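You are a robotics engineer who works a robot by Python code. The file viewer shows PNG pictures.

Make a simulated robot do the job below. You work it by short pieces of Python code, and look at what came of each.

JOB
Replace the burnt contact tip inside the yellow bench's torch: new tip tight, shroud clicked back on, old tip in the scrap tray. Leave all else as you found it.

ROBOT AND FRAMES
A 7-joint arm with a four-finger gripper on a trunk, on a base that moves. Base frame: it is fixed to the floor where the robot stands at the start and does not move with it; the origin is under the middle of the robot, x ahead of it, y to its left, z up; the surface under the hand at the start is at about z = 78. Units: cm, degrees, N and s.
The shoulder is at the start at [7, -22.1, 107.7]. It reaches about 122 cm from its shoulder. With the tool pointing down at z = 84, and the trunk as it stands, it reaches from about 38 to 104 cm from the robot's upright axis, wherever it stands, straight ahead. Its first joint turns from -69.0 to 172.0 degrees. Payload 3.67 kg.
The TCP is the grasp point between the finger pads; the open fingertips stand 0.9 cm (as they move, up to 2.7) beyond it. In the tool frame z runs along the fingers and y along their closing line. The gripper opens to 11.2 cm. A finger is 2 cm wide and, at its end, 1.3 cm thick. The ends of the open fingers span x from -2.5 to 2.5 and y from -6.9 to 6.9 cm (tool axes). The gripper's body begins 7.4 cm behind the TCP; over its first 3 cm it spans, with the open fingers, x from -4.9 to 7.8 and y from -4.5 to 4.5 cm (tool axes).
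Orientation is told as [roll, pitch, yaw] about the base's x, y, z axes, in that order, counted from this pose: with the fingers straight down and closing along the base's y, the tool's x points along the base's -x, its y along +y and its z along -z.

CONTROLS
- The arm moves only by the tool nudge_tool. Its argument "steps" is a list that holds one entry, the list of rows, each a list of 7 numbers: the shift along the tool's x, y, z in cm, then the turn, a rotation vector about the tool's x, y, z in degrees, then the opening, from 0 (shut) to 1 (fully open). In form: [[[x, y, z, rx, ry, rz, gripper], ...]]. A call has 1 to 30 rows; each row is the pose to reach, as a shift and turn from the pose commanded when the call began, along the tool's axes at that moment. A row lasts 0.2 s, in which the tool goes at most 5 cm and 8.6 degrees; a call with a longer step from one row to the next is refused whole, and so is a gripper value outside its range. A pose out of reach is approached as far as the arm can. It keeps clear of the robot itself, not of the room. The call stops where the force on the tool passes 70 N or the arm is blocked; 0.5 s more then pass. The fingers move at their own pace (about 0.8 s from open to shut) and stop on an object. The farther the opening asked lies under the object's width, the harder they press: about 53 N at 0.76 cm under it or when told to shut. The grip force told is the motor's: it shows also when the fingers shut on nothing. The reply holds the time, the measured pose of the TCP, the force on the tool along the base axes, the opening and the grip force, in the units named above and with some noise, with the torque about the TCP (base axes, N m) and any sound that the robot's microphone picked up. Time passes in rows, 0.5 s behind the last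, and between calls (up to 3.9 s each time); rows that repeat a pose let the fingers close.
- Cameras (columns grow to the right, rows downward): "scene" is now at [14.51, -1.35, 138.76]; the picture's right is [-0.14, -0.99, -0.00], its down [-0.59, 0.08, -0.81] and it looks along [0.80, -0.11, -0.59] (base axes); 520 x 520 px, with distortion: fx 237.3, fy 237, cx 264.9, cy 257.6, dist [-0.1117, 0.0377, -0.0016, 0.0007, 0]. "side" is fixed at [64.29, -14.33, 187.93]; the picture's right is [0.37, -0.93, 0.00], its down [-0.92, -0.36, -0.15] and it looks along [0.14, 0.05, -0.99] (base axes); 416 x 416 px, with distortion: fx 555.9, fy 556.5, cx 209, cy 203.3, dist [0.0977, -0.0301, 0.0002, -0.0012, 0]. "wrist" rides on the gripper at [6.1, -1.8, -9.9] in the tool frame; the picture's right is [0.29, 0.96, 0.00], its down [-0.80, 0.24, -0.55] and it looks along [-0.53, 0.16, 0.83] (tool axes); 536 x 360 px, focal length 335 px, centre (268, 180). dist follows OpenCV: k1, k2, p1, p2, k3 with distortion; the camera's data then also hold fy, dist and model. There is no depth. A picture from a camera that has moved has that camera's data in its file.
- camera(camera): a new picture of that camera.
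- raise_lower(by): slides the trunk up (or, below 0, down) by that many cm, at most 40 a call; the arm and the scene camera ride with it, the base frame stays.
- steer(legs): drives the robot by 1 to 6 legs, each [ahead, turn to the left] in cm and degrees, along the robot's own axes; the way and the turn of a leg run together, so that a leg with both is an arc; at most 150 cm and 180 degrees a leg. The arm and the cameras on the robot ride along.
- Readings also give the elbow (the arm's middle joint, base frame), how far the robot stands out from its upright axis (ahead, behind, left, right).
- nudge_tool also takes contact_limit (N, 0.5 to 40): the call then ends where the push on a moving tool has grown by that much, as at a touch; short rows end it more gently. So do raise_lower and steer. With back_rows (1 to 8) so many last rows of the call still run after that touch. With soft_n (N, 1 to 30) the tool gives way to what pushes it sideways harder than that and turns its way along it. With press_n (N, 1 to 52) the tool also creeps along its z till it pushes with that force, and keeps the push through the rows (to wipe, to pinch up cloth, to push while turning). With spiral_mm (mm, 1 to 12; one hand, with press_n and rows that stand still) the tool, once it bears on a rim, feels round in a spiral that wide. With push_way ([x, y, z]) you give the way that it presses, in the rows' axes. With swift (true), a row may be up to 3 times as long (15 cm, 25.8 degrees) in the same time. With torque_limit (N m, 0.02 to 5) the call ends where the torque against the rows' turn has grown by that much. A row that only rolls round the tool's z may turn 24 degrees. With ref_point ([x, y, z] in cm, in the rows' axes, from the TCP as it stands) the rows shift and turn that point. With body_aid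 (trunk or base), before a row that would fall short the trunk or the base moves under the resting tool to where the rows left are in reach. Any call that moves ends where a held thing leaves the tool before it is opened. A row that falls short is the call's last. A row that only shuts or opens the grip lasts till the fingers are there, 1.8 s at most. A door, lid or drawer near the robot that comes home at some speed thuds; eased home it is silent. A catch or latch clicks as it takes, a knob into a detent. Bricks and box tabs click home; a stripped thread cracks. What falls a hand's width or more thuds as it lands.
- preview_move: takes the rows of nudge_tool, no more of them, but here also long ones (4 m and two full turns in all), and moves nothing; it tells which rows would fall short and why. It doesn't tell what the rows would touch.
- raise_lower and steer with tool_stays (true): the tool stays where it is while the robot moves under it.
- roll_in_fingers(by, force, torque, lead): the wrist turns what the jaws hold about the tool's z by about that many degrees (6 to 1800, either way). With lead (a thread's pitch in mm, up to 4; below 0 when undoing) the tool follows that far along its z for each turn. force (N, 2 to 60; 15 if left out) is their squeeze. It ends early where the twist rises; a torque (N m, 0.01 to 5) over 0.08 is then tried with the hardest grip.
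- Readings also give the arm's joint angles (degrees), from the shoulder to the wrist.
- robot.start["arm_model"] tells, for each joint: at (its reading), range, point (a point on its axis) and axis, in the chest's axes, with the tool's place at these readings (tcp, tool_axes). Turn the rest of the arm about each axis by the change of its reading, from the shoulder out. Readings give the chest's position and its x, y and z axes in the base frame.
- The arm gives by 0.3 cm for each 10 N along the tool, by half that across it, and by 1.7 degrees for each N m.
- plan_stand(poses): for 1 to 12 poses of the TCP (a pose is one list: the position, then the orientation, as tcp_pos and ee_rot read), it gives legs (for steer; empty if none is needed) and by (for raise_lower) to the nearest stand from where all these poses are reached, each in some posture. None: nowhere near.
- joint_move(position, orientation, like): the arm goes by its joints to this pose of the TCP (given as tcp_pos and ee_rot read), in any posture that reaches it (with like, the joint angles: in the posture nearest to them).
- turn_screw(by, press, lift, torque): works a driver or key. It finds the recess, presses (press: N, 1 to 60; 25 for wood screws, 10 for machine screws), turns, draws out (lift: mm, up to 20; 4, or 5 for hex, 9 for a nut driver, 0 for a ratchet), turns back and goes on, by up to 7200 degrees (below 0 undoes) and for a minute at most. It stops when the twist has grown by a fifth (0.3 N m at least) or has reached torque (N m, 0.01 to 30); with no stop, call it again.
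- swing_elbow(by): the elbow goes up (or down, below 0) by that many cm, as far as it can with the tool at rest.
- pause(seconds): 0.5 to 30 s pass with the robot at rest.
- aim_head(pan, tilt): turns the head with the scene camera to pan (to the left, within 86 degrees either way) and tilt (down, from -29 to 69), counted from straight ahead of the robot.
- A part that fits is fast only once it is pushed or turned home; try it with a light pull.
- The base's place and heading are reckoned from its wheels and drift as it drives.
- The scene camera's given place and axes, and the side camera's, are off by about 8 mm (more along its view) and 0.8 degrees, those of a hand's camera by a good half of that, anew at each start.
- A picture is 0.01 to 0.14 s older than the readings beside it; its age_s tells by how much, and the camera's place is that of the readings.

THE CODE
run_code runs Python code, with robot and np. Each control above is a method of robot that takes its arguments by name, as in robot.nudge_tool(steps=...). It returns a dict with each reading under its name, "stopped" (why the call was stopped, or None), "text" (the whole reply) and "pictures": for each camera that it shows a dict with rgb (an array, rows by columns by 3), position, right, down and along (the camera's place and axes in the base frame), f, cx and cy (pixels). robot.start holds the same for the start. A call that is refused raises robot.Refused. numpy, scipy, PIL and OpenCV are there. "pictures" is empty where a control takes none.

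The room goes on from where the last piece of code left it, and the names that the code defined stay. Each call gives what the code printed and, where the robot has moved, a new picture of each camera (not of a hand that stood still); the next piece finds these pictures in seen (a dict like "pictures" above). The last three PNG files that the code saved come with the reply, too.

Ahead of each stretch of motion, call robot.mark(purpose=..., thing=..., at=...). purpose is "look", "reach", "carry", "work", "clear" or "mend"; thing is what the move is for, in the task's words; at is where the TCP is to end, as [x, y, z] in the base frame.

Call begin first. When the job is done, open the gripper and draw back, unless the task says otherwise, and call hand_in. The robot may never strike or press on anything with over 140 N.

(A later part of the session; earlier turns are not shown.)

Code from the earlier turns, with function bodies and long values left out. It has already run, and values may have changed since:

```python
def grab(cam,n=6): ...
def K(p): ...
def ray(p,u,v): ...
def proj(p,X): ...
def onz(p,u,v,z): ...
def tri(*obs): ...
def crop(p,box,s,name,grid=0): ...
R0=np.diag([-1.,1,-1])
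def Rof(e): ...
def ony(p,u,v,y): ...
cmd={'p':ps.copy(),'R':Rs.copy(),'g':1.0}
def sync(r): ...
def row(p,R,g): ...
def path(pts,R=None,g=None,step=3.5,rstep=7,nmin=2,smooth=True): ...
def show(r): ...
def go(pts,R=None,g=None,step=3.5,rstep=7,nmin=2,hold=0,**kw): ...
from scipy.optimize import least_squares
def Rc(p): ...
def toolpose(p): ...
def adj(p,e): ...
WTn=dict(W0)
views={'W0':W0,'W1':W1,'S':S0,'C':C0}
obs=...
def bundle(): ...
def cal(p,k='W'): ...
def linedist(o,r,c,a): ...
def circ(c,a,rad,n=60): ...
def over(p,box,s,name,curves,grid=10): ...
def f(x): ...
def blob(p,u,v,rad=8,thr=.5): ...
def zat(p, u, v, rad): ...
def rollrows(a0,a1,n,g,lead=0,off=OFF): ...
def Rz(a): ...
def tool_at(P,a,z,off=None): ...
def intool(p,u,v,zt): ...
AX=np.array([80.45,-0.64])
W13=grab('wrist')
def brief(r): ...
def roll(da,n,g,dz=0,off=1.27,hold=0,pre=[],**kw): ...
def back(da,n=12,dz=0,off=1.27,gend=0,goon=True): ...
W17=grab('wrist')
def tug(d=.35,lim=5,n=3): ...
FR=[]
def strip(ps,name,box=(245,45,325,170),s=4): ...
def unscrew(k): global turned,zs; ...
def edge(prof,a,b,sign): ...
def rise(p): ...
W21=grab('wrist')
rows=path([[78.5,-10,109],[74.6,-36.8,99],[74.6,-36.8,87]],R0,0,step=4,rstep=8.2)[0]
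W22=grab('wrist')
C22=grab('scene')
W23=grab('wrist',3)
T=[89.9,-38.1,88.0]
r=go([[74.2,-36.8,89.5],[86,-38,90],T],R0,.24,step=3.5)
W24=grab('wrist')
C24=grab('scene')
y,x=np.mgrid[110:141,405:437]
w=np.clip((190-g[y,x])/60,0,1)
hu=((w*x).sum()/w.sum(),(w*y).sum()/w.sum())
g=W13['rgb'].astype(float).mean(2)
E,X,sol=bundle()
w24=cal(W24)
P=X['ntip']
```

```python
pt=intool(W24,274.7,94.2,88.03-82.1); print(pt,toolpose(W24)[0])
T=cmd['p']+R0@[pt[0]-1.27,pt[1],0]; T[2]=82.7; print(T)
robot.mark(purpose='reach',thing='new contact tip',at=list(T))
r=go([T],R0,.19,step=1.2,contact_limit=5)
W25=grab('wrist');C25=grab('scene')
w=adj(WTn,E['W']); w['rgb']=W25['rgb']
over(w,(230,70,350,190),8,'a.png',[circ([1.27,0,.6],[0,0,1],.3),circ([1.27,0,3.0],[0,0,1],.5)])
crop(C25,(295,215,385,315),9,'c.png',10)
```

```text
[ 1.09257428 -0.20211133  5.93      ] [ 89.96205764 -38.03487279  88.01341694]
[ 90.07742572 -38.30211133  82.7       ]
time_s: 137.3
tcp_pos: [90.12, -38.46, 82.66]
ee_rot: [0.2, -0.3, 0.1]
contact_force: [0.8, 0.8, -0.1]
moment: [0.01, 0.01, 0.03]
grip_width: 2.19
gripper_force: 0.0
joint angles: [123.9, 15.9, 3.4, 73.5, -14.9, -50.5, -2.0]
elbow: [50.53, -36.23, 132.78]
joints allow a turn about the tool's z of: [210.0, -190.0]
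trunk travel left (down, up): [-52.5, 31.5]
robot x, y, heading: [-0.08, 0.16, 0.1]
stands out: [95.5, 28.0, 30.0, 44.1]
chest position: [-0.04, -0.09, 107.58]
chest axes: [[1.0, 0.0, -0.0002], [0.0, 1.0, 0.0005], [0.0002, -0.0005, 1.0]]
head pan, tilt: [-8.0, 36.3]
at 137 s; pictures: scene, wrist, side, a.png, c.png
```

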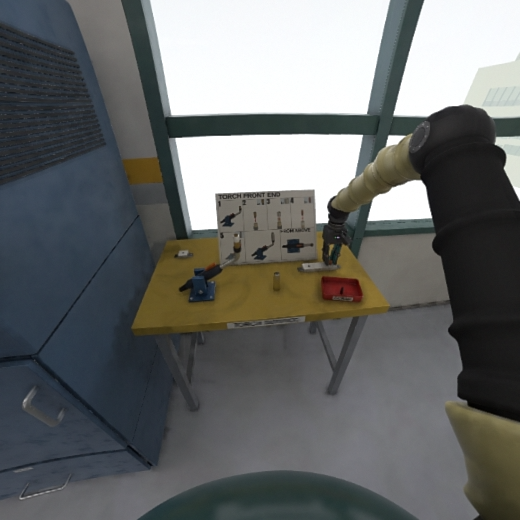

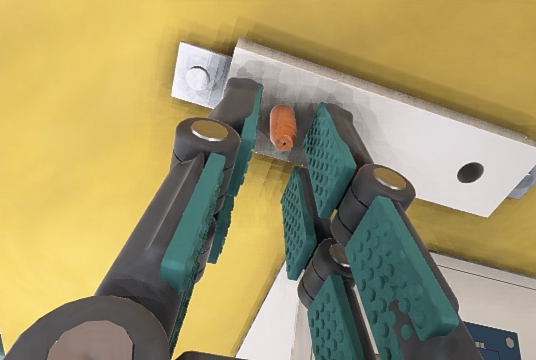

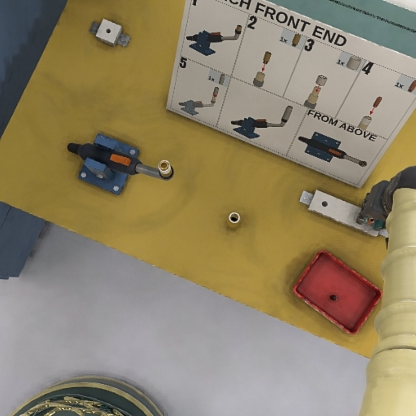

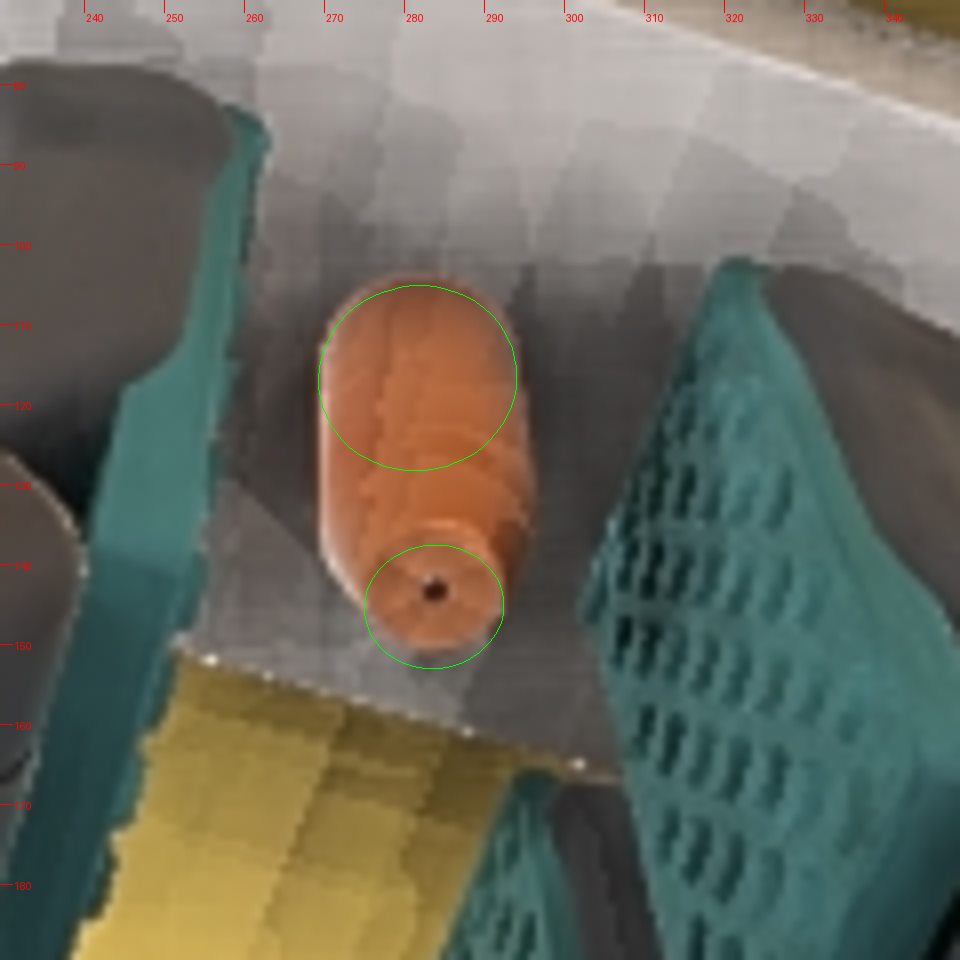

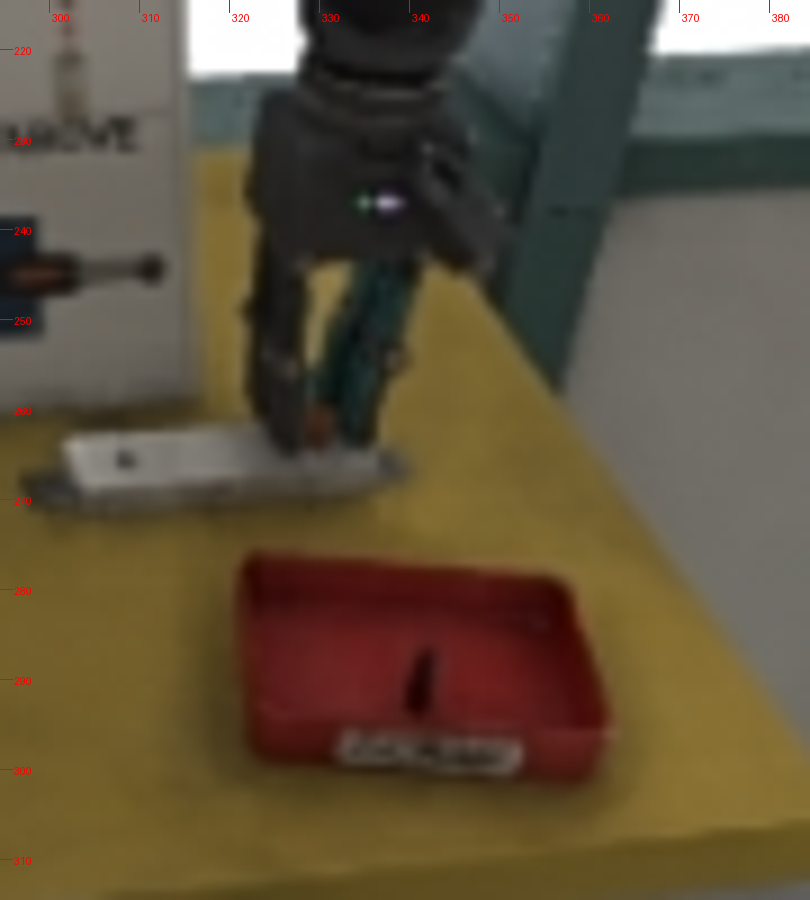

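```python
r=robot.nudge_tool(steps=[[[0,0,0,0,0,0,0]]]); cmd['g']=0; brief(r)
W26=grab('wrist')
T=cmd['p']+[0,0,3]
robot.mark(purpose='carry',thing='new contact tip',at=list(T))
r=go([T],R0,0,step=.8,contact_limit=12)
W27=grab('wrist',10);C27=grab('scene',10)
strip([W21,W26,W27],'a.png',(262,85,312,165),8)
crop(C27,(310,235,350,275),20,'c.png',10)
```

```text
{'time_s': 137.8, 'tcp_pos': [90.09, -38.35, 82.59], 'ee_rot': [0.2, -0.2, 0.1], 'contact_force': [0.7, 0.0, 0.2], 'mean force': [-0.03, -0.06, -0.37], 'moment': [0.04, 0.0, 0.02], 'grip_width': 1.01, 'gripper_force': 52.7, 'stopped': None} [] [123.8, 15.9, 3.4, 73.4, -14.9, -50.5, -2.0]
time_s: 139.6
tcp_pos: [89.99, -38.31, 85.69]
ee_rot: [0.2, -0.2, 0.1]
contact_force: [0.5, -0.2, -0.7]
moment: [0.0, 0.03, 0.0]
grip_width: 1.01
gripper_force: 53.0
joint angles: [126.0, 15.8, 3.2, 73.6, -14.7, -52.4, -2.1]
elbow: [49.79, -36.26, 134.23]
joints allow a turn about the tool's z of: [210.0, -190.0]
trunk travel left (down, up): [-52.5, 31.5]
robot x, y, heading: [-0.08, 0.16, 0.1]
stands out: [95.5, 28.0, 30.0, 44.0]
chest position: [-0.02, -0.1, 107.57]
chest axes: [[1.0, 0.0, -0.0004], [0.0, 1.0, 0.0006], [0.0004, -0.0006, 1.0]]
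head pan, tilt: [-8.0, 36.3]
at 140 s; pictures: scene, wrist, side, a.png, c.png
```

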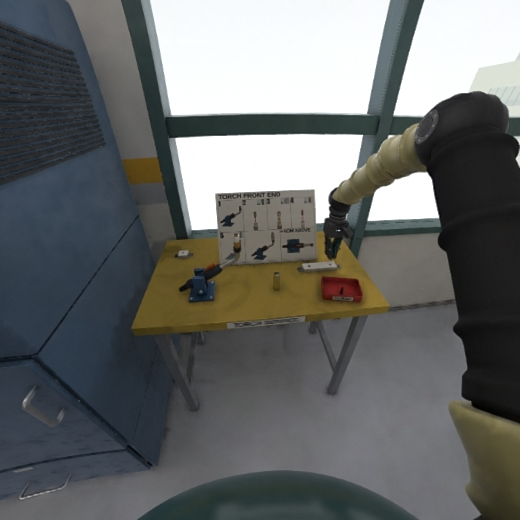

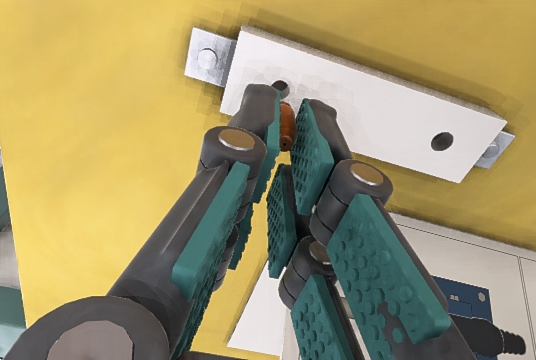

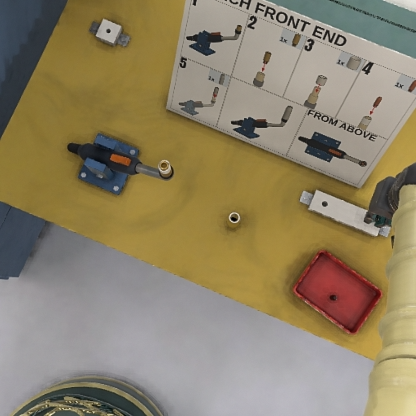

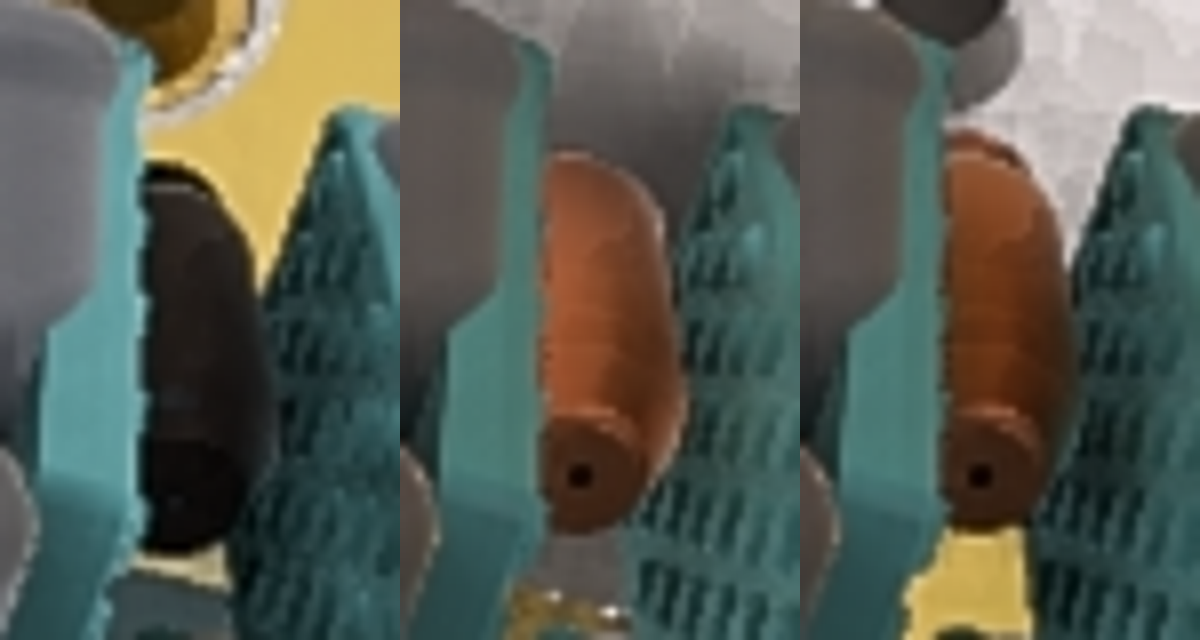

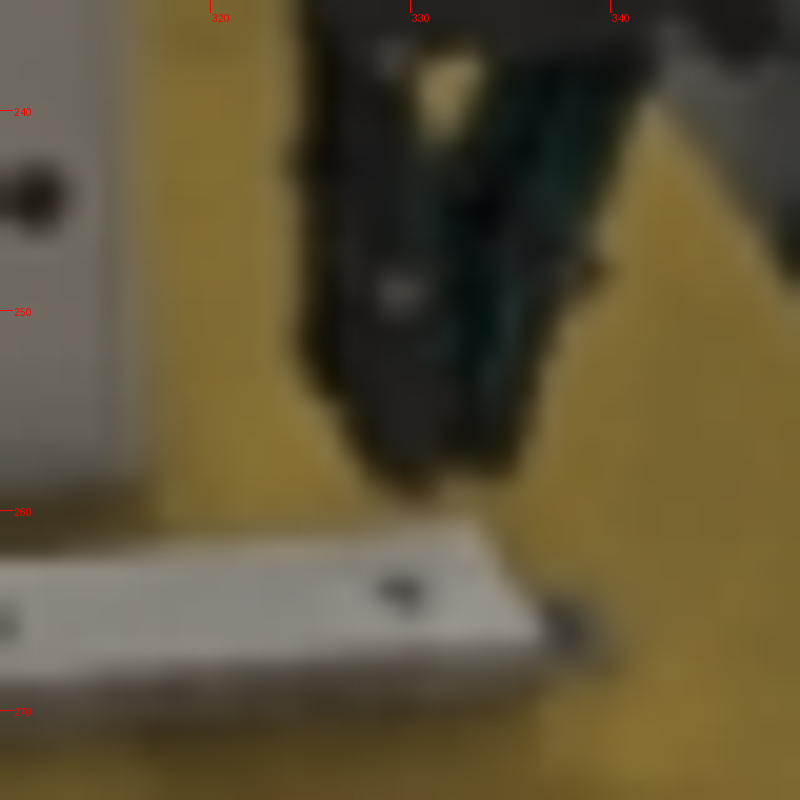

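```python
T=np.array([79.22,-0.37,107.0])
robot.mark(purpose='carry',thing='new contact tip',at=list(T))
pts=[[87,-36,98],[79.5,-12,109],[79.22,-2,108.6],T]
rows=path(pts,Rz(-165),0,step=4,rstep=8.2)[0]
print(len(rows),robot.preview_move(steps=[rows])['text'])
r=go(pts,Rz(-165),0,step=4,rstep=8.2)
W28=grab('wrist',10);C28=grab('scene',10); print(toolpose(W28)[0])
crop(W28,(245,35,320,160),8,'a.png',5)
crop(W21,(245,35,320,160),8,'b.png',5)
crop(C28,(210,195,265,265),14,'c.png',10)
```

```text
27 every row is in reach
time_s: 145.2
tcp_pos: [79.07, -0.37, 107.06]
ee_rot: [0.1, -0.1, 165.2]
contact_force: [0.5, 0.0, -0.2]
moment: [0.0, 0.0, 0.0]
grip_width: 1.01
gripper_force: 52.9
joint angles: [133.7, 14.7, 48.0, 85.7, -43.3, -72.5, -118.1]
elbow: [45.68, -32.82, 141.39]
joints allow a turn about the tool's z of: [190.0, -60.0]
trunk travel left (down, up): [-52.5, 31.5]
robot x, y, heading: [-0.08, 0.16, 0.1]
stands out: [88.0, 28.0, 30.0, 42.2]
chest position: [0.02, -0.02, 107.78]
chest axes: [[1.0, 0.0, -0.0004], [0.0, 1.0, 0.0002], [0.0004, -0.0002, 1.0]]
head pan, tilt: [-8.0, 36.3]
[ 79.1093465   -0.46994347 107.09923146]
at 145 s; pictures: scene, wrist, side, a.png, b.png, c.png
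```

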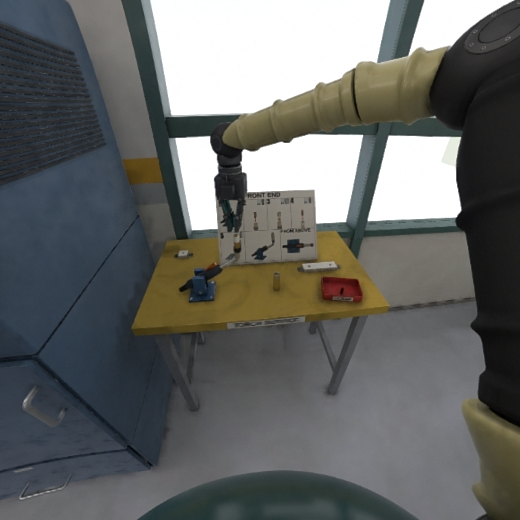

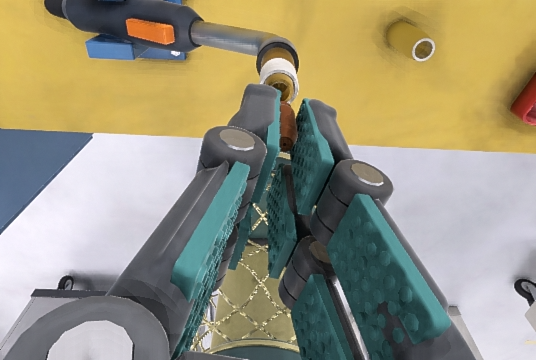

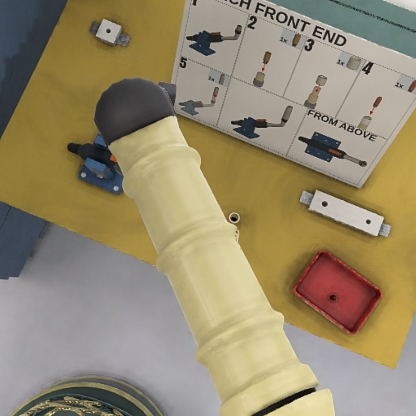

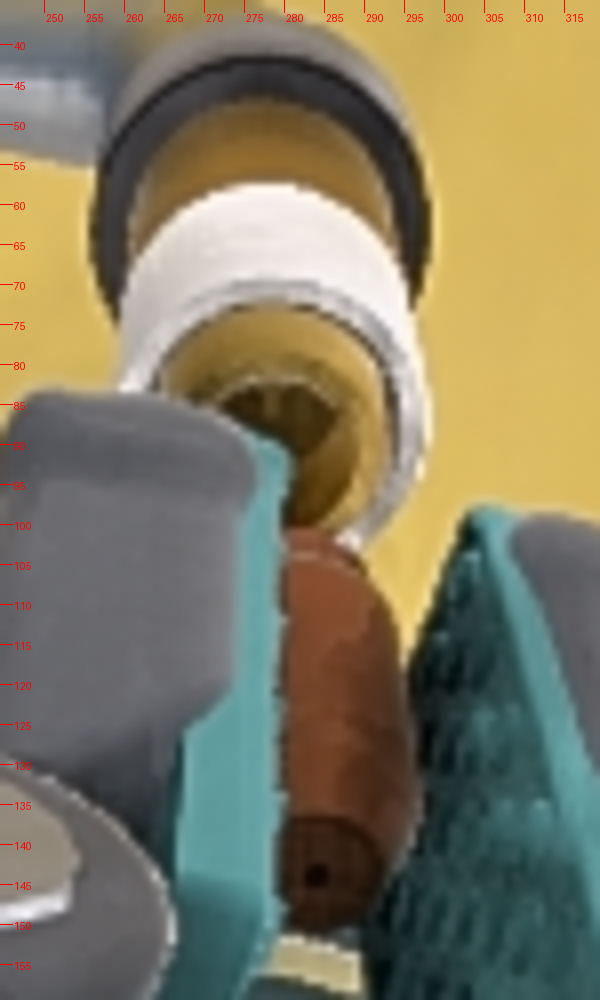

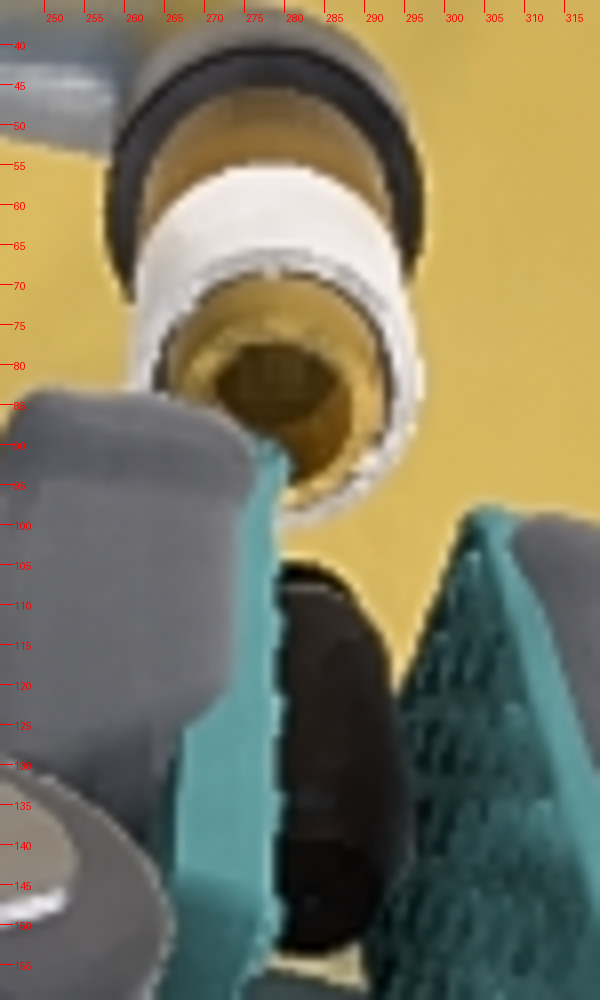

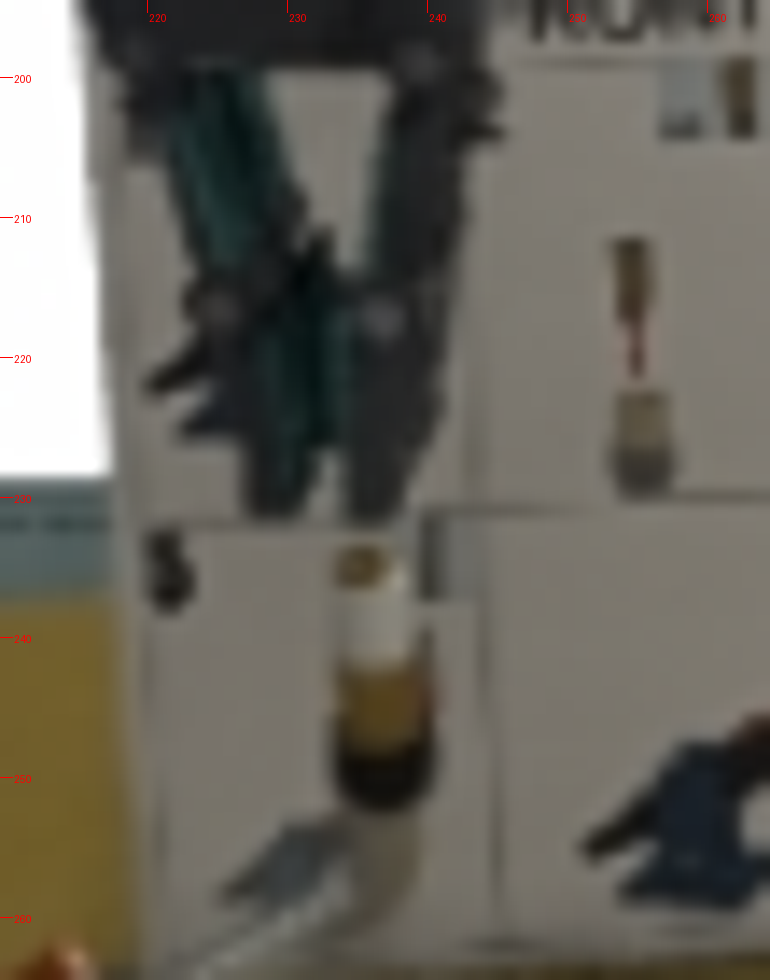

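```python
w=adj(WTn,E['W'])
print('hole W21',intool(W21,279.2,86.4,108.4-101.5),' old tip top',intool(W21,283.2,146.4,.45))
print('hole W28',intool(W28,279.6,91.3,107.06-101.5),' new tip top',intool(W28,284.1,143.7,.62))
print('seated old: W13 top',intool(W13,280.2,147.2,.45))
def ringfit(pts,z,rad):
    P=np.array([onz(w,u,v,z)[:2] for u,v in pts])
    s=least_squares(lambda c:np.linalg.norm(P-c,axis=1)-rad,[1.3,0]); return s.x.round(3),np.round(s.fun,2)
# collar outline
print('collar W21',ringfit([(278,40),(257.6,60),(297.6,60),(263,46.5),(292,46)],108.4-96.95,1.22))
print('collar W28',ringfit([(278,41.2),(255.6,62),(298.4,62),(262,48),(293,48)],107.06-96.95,1.22))
print('old body end',ringfit([(282,107.4),(288,109.3),(292.5,115)],2.85,.5))
print('new body end',ringfit([(282,103.4),(288,105),(293,111)],3.02,.5))
w['rgb']=W28['rgb']
h=intool(W28,279.6,91.3,107.06-101.5)
over(w,(245,35,320,160),8,'a.png',[circ(h,[0,0,1],.47),circ([h[0],h[1],107.06-96.95],[0,0,1],1.22),circ([1.33,0,3.02],[0,0,1],.5),circ([1.33,0,.62],[0,0,1],.28)],5)
```

```text
hole W21 [1.21001958 0.00955799 6.9       ]  old tip top [ 1.30542521 -0.0372018   0.45      ]
hole W28 [ 1.41672176 -0.07023538  5.56      ]  new tip top [ 1.32801952 -0.00615023  0.62      ]
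seated old: W13 top [ 1.2466305  -0.12518792  0.45      ]
collar W21 (array([1.25 , 0.003]), array([-0.  ,  0.  ,  0.  ,  0.01,  0.  ]))
collar W28 (array([ 1.434, -0.112]), array([-0.  ,  0.02,  0.01, -0.01,  0.01]))
old body end (array([ 1.231, -0.035]), array([-0.,  0., -0.]))
new body end (array([ 1.331, -0.038]), array([-0.,  0., -0.]))
at 145 s; pictures: a.png
```

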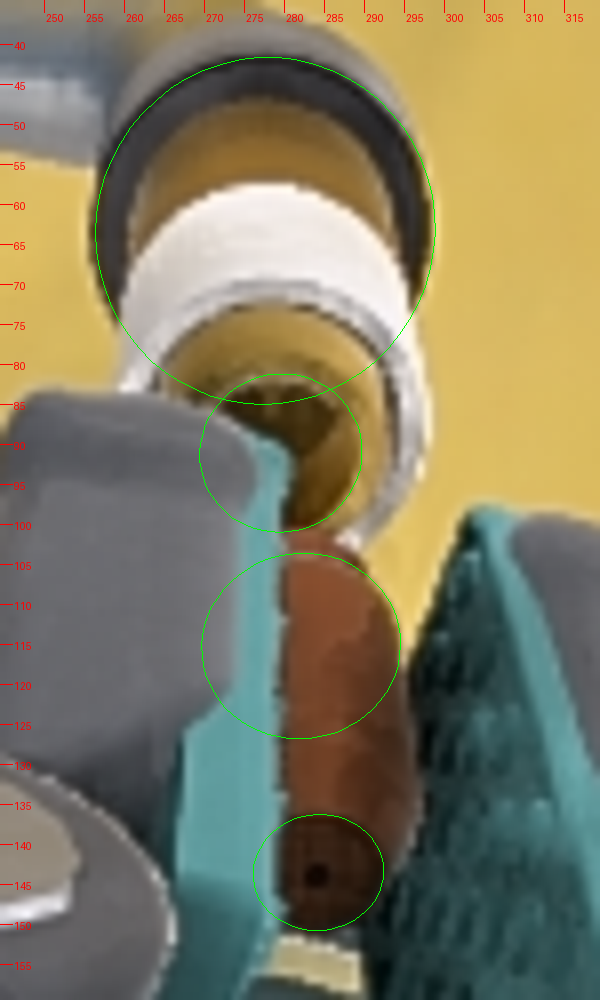

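```python
OFFN=1.33
Pxy=cmd['p']+cmd['R']@[.1,-.05,0]
robot.mark(purpose='carry',thing='new contact tip',at=[Pxy[0],Pxy[1],105.0])
zz=[106.6,106.2,105.9,105.7,105.55,105.4,105.25,105.1,104.95,104.8,104.65]
rows=[row([Pxy[0],Pxy[1],z],cmd['R'],0) for z in zz]
Rk=cmd['R'].copy()
r=robot.nudge_tool(steps=[rows],contact_limit=3); show(r)
cmd['p']=np.array([Pxy[0],Pxy[1],r['tcp_pos'][2] if r['stopped'] else zz[-1]])
W29=grab('wrist',8); print(toolpose(W29)[0])
strip([FR[-2],FR[-1],W29],'a.png',(255,45,310,165),7)
```

```text
time_s: 148.0
tcp_pos: [79.16, -0.31, 104.89]
ee_rot: [0.1, -0.2, 165.2]
contact_force: [-1.0, 1.7, 1.6]
moment: [0.06, 0.0, -0.01]
grip_width: 1.01
gripper_force: 52.9
joint angles: [132.7, 14.5, 47.3, 86.5, -43.9, -70.7, -117.7]
elbow: [46.27, -32.82, 140.86]
joints allow a turn about the tool's z of: [190.0, -60.0]
trunk travel left (down, up): [-52.5, 31.5]
robot x, y, heading: [-0.08, 0.16, 0.1]
stands out: [88.1, 28.0, 30.0, 42.0]
chest position: [-0.01, -0.02, 107.78]
chest axes: [[1.0, 0.0, -0.0001], [0.0, 1.0, 0.0001], [0.0001, -0.0001, 1.0]]
head pan, tilt: [-8.0, 36.3]
stopped in row 11: the force on the tool changed by as much as was asked; the commanded pose now lies on the row's line, as far along as the tool got
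[ 79.169328    -0.38434032 104.95882961]
at 148 s; pictures: scene, wrist, side, a.png
```

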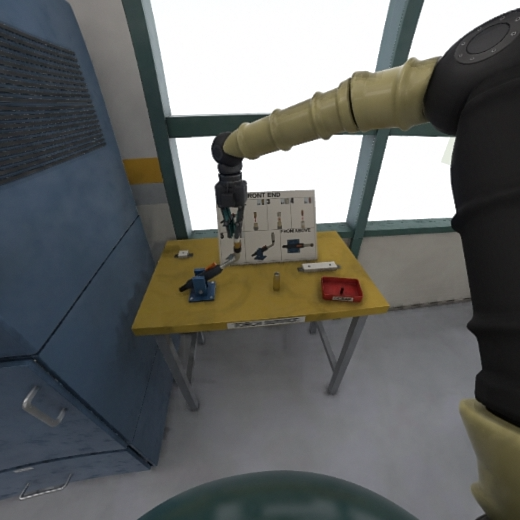

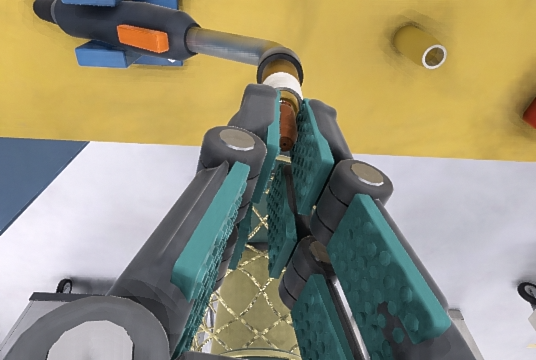

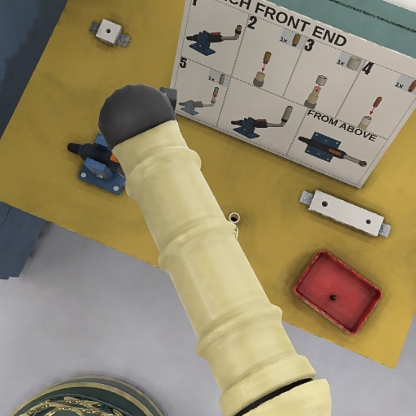

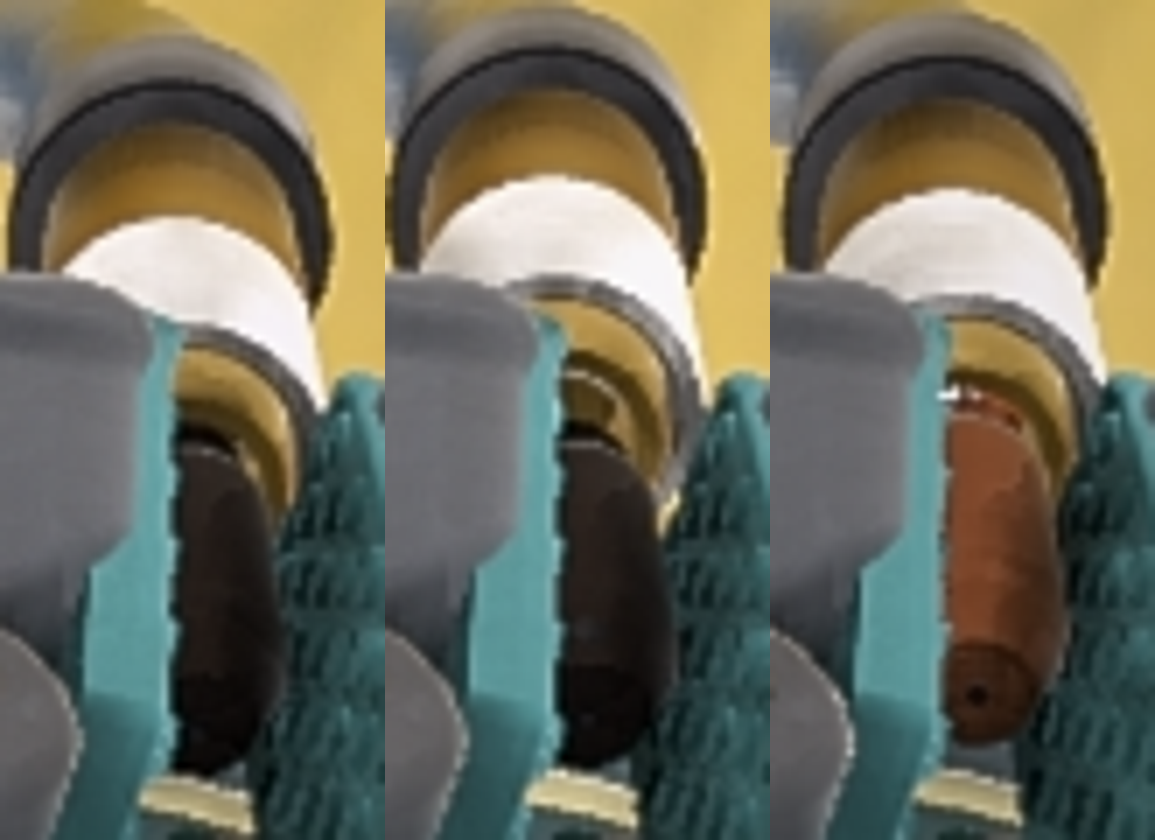

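```python
robot.mark(purpose='work',thing='new contact tip',at=list(tool_at(AX,15,104.85,OFFN)))
n=23; w_=np.minimum(1,np.minimum(np.arange(n)+.6,n-np.arange(n)-.4)/2.); t=np.cumsum(w_)/w_.sum()
rows=[[0,0,min(.15,.06*(i+1))+.06*a,0,0,180*a,0] for i,a in enumerate(t)]; rows+=[rows[-1]]*2
r=robot.nudge_tool(steps=[rows],ref_point=[OFFN,0,0],torque_limit=.22); brief(r); print(r['text'].split('\n')[-1])
if not r['stopped']:
    P=cmd['p']+cmd['R']@[OFFN,0,.21]; cmd.update(R=Rz(15),p=P-Rz(15)@[OFFN,0,0])
W30=grab('wrist',8); print(cmd['p'])
strip([W17,W29,W30],'a.png',(255,45,310,165),7)
```

```text
{'time_s': 153.0, 'tcp_pos': [81.78, -1.01, 104.76], 'ee_rot': [0.0, 0.2, -15.0], 'contact_force': [0.2, 1.7, 3.1], 'mean force': [-0.52, 1.43, 3.61], 'moment': [0.08, 0.02, -0.06], 'grip_width': 1.01, 'gripper_force': 52.9, 'stopped': None} [] [144.7, -11.9, 9.7, 82.3, 4.6, -61.1, 27.6]
head pan, tilt: [-8.0, 36.3]
[ 81.89889623  -1.03604427 104.68      ]
at 153 s; pictures: scene, wrist, side, a.png
```

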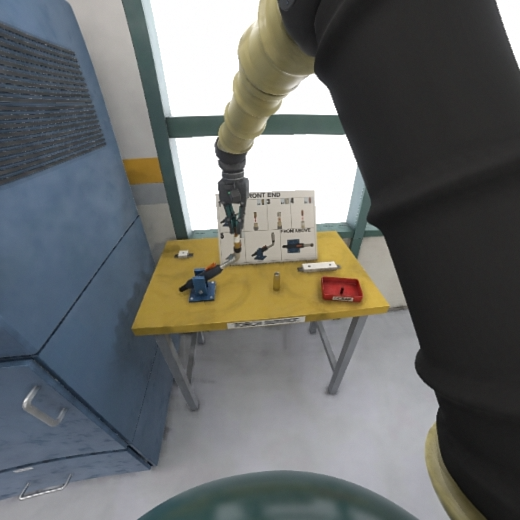

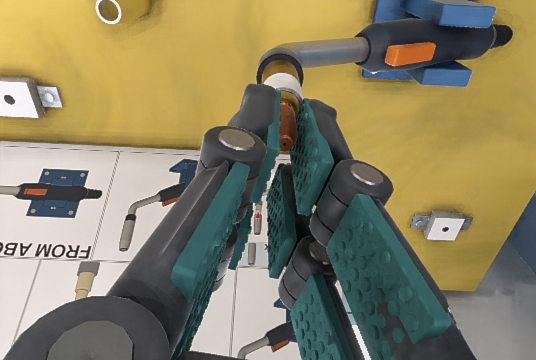

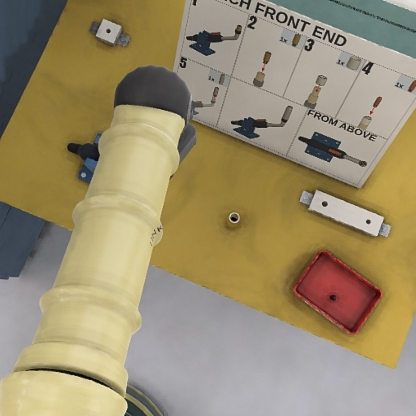

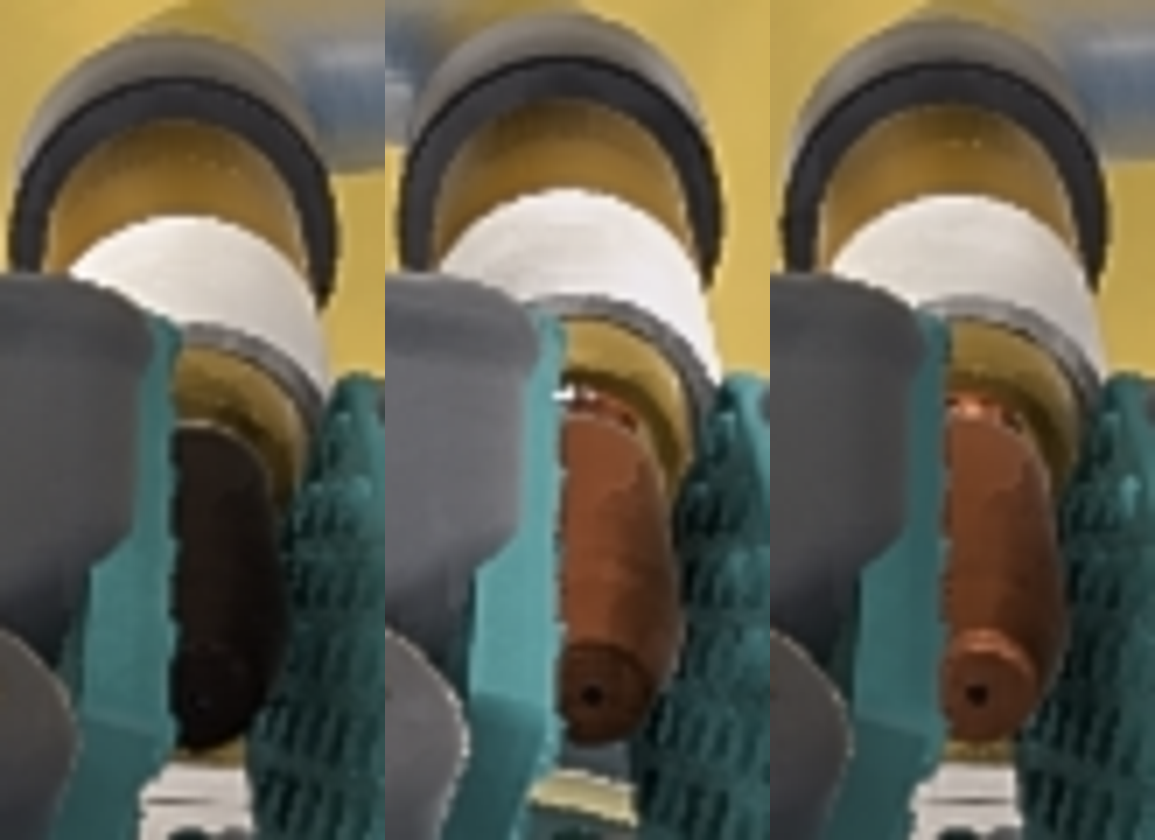

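```python
robot.mark(purpose='work',thing='new contact tip',at=list(cmd['p']+[0,0,.15]))
r=tug(.36,n=2)
W31=grab('wrist',6); strip([W30,W31],'a.png',(255,45,310,165),7); print(rise(W30),rise(W31))
```

```text
{'time_s': 153.9, 'tcp_pos': [81.78, -0.99, 104.76], 'ee_rot': [-0.1, 0.2, -14.7], 'contact_force': [-1.3, 1.7, -4.7], 'mean force': [-1.15, 1.37, -3.65], 'moment': [0.09, -0.02, -0.03], 'grip_width': 1.01, 'gripper_force': 53.0, 'stopped': None} [] [144.8, -11.9, 9.7, 82.4, 4.4, -61.1, 27.4]
(np.float64(72.38), np.float64(87.23), np.float64(153.87), np.float64(66.64)) (np.float64(72.39), np.float64(87.22), np.float64(153.93), np.float64(66.71))
at 154 s; pictures: scene, wrist, side, a.png
```

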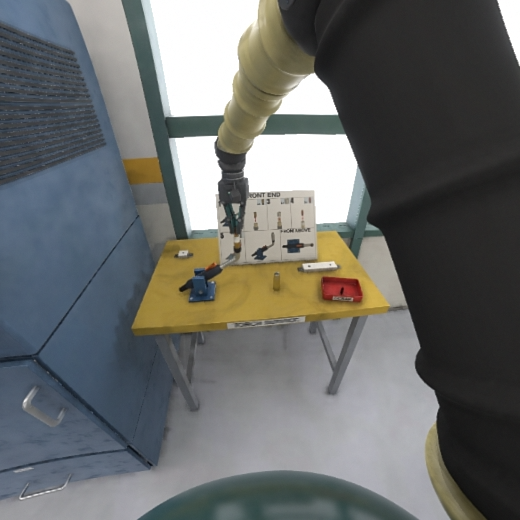

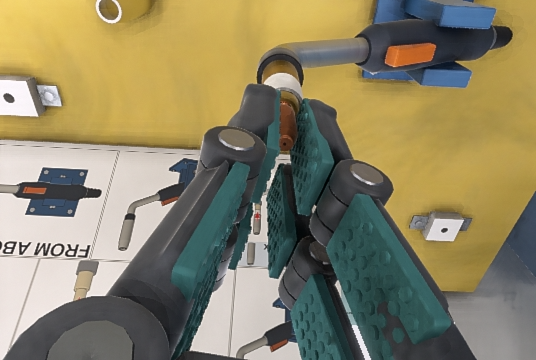

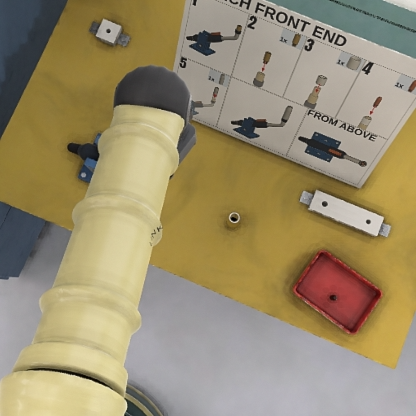

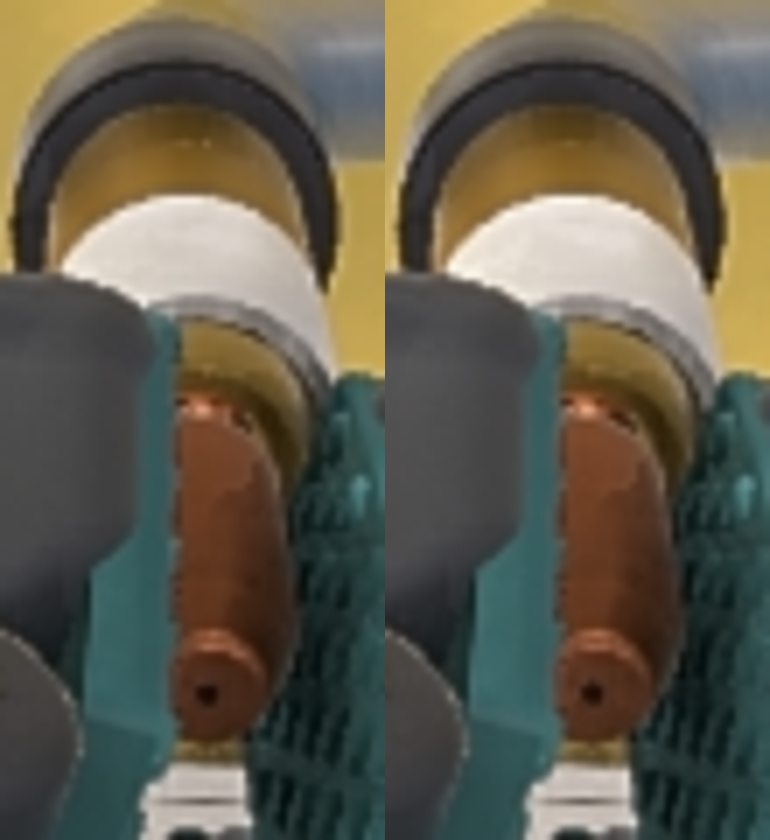

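```python
tin=180; FN=[]
def screw(k,n=23,lim=.2):
    global tin
    for i in range(k):
        z0=max(104.5,104.72-.05*(tin/180-1))
        robot.mark(purpose='work',thing='new contact tip',at=list(tool_at(AX,-165,z0,OFFN)))
        r=back(-180,23,dz=cmd['p'][2]-z0,off=OFFN)
        if r['stopped'] or not .9<r['grip_width']<1.15 or np.linalg.norm(r['contact_force'])>10: print('check'); return
        robot.mark(purpose='work',thing='new contact tip',at=list(tool_at(AX,15,z0-.05,OFFN)))
        global keep; keep=dict(cmd)
        r=roll(180,n,0,dz=.09,off=OFFN,torque_limit=lim)
        FN.append(grab('wrist',4))
        if r['stopped']: print(r['text']); return
        tin+=180
screw(3); print(tin,cmd['p']); strip([W31]+FN,'a.png',(268,80,305,157),8)
```

```text
{'time_s': 160.4, 'tcp_pos': [79.18, -0.28, 104.63], 'ee_rot': [0.1, 0.1, 164.9], 'contact_force': [-1.7, 0.9, 0.1], 'mean force': [0.1, 0.46, -0.02], 'moment': [0.05, 0.05, 0.03], 'grip_width': 1.01, 'gripper_force': 52.5, 'stopped': None} [] [133.2, 14.1, 46.4, 86.8, -43.5, -69.8, -117.8]
{'time_s': 165.4, 'tcp_pos': [81.74, -1.01, 104.65], 'ee_rot': [0.1, 0.1, -14.9], 'contact_force': [-0.7, -0.2, 0.2], 'mean force': None, 'moment': [0.0, -0.02, -0.01], 'grip_width': 1.01, 'gripper_force': 52.8, 'stopped': None} [] [144.8, -11.8, 9.7, 82.5, 4.6, -60.9, 27.4]
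{'time_s': 171.3, 'tcp_pos': [79.26, -0.43, 104.5], 'ee_rot': [-0.1, 0.3, 165.0], 'contact_force': [0.3, -0.7, 0.2], 'mean force': [0.12, 0.21, 0.04], 'moment': [0.0, 0.03, 0.01], 'grip_width': 1.01, 'gripper_force': 52.9, 'stopped': None} [] [133.2, 14.2, 46.4, 86.9, -43.4, -69.7, -118.0]
{'time_s': 176.3, 'tcp_pos': [81.75, -0.98, 104.57], 'ee_rot': [0.2, 0.2, -15.0], 'contact_force': [-0.6, 0.3, -0.7], 'mean force': None, 'moment': [-0.01, 0.06, 0.03], 'grip_width': 1.01, 'gripper_force': 52.9, 'stopped': None} [] [144.7, -11.8, 9.8, 82.7, 4.5, -60.6, 27.6]
{'time_s': 182.2, 'tcp_pos': [79.19, -0.34, 104.44], 'ee_rot': [0.1, 0.1, 165.3], 'contact_force': [0.6, 0.0, 0.3], 'mean force': [0.51, 0.38, 0.25], 'moment': [-0.01, -0.02, 0.01], 'grip_width': 1.01, 'gripper_force': 53.7, 'stopped': None} [] [132.7, 14.5, 47.2, 86.7, -44.2, -70.3, -117.7]
{'time_s': 187.1, 'tcp_pos': [81.87, -1.06, 104.46], 'ee_rot': [0.1, 0.2, -14.9], 'contact_force': [0.0, 1.0, -0.1], 'mean force': None, 'moment': [0.06, 0.01, 0.01], 'grip_width': 1.01, 'gripper_force': 53.3, 'stopped': None} [] [144.6, -11.4, 10.3, 82.7, 3.8, -60.6, 28.0]
720 [ 81.89889623  -1.03604427 104.53      ]
at 187 s; pictures: scene, wrist, side, a.png
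```

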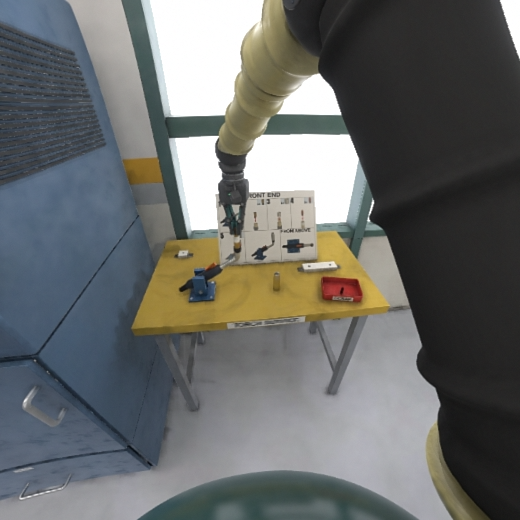

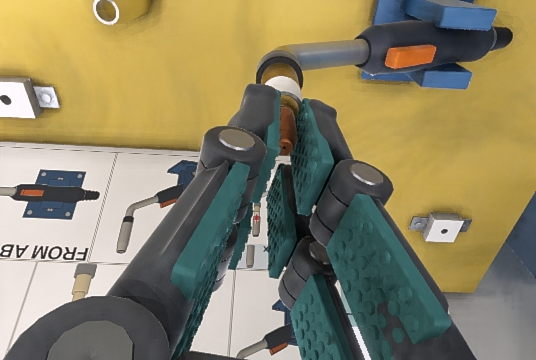

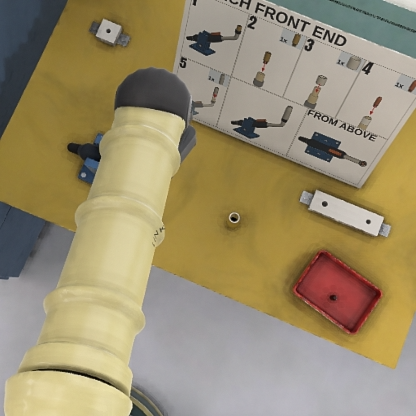

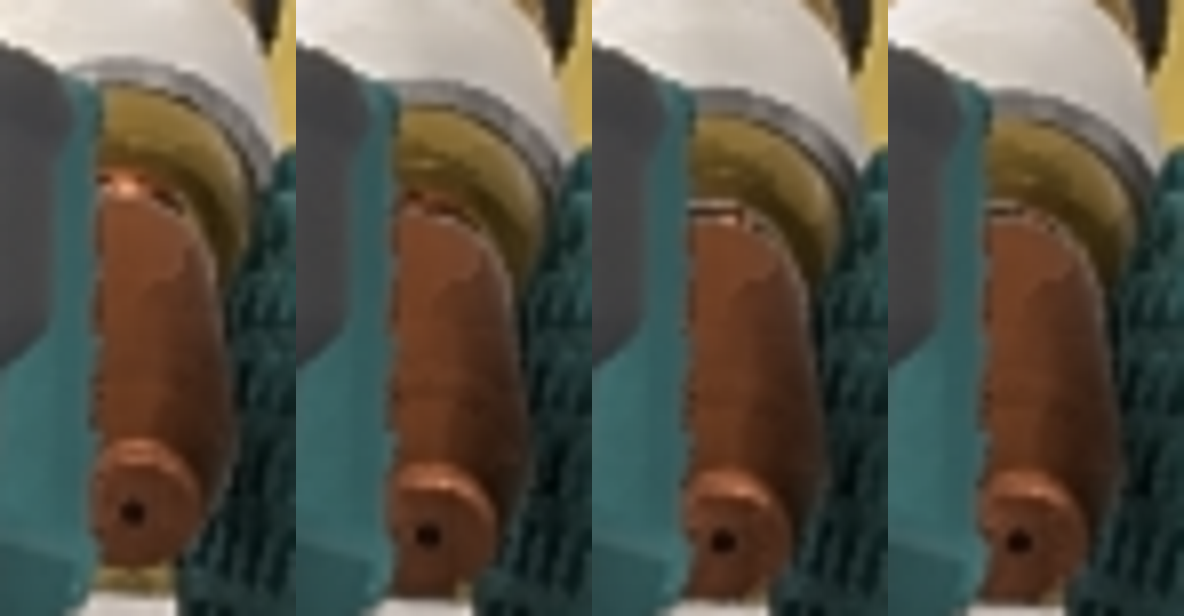

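```python
screw(4); print(tin,cmd['p']); strip(FN[-4:],'a.png',(268,80,305,157),8)
```

```text
{'time_s': 193.5, 'tcp_pos': [79.07, -0.36, 104.46], 'ee_rot': [0.1, -0.1, 165.3], 'contact_force': [-1.9, 1.0, -0.3], 'mean force': [-0.41, 0.77, 0.14], 'moment': [0.04, 0.02, 0.04], 'grip_width': 1.01, 'gripper_force': 53.1, 'stopped': None} [] [132.8, 14.4, 46.9, 86.7, -43.8, -70.2, -117.9]
{'time_s': 198.5, 'tcp_pos': [81.76, -1.07, 104.4], 'ee_rot': [0.0, 0.2, -15.2], 'contact_force': [-2.4, 0.0, 0.2], 'mean force': None, 'moment': [0.02, 0.01, 0.03], 'grip_width': 1.01, 'gripper_force': 52.5, 'stopped': None} [] [144.7, -11.8, 9.8, 82.6, 4.4, -60.7, 27.8]
{'time_s': 204.7, 'tcp_pos': [79.28, -0.38, 104.6], 'ee_rot': [-0.1, 0.1, 165.1], 'contact_force': [0.9, 0.0, 0.3], 'mean force': [0.02, 0.09, 0.02], 'moment': [0.0, -0.04, 0.02], 'grip_width': 1.01, 'gripper_force': 52.2, 'stopped': None} [] [132.7, 14.5, 47.1, 86.7, -44.1, -70.1, -117.6]
{'time_s': 209.7, 'tcp_pos': [81.88, -0.82, 104.46], 'ee_rot': [0.1, 0.1, -15.0], 'contact_force': [-6.0, -2.2, 0.5], 'mean force': None, 'moment': [-0.03, 0.14, 0.03], 'grip_width': 1.01, 'gripper_force': 52.6, 'stopped': None} [] [144.7, -11.6, 10.1, 82.7, 4.1, -60.6, 27.9]
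{'time_s': 216.1, 'tcp_pos': [79.22, -0.41, 104.71], 'ee_rot': [-0.2, 0.2, 165.0], 'contact_force': [-0.8, 1.0, 1.6], 'mean force': [-0.05, 0.47, 0.22], 'moment': [0.03, 0.04, 0.03], 'grip_width': 1.01, 'gripper_force': 52.3, 'stopped': None} [] [133.1, 14.3, 46.7, 86.8, -43.6, -69.9, -117.8]
{'time_s': 221.1, 'tcp_pos': [81.73, -1.0, 104.55], 'ee_rot': [0.1, 0.1, -15.2], 'contact_force': [-4.5, 1.1, 2.7], 'mean force': None, 'moment': [0.06, 0.16, 0.04], 'grip_width': 1.01, 'gripper_force': 52.8, 'stopped': None} [] [144.7, -11.9, 9.7, 82.6, 4.6, -60.8, 27.7]
{'time_s': 228.0, 'tcp_pos': [79.26, -0.31, 104.51], 'ee_rot': [0.1, 0.4, 165.1], 'contact_force': [1.3, -2.3, 0.6], 'mean force': [0.06, -0.8, 0.26], 'moment': [-0.08, -0.09, -0.01], 'grip_width': 1.01, 'gripper_force': 52.5, 'stopped': None} [] [133.1, 14.1, 46.4, 86.8, -43.6, -69.7, -117.9]
{'time_s': 233.3, 'tcp_pos': [81.63, -1.0, 104.56], 'ee_rot': [0.0, 0.0, -14.5], 'contact_force': [-4.1, -0.6, 1.6], 'mean force': None, 'moment': [-0.01, 0.14, 0.15], 'grip_width': 1.01, 'gripper_force': 53.0, 'stopped': None} [] [144.7, -11.7, 10.0, 82.7, 4.1, -60.6, 27.6]
1440 [ 81.89889623  -1.03604427 104.41      ]
at 233 s; pictures: scene, wrist, side, a.png
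```

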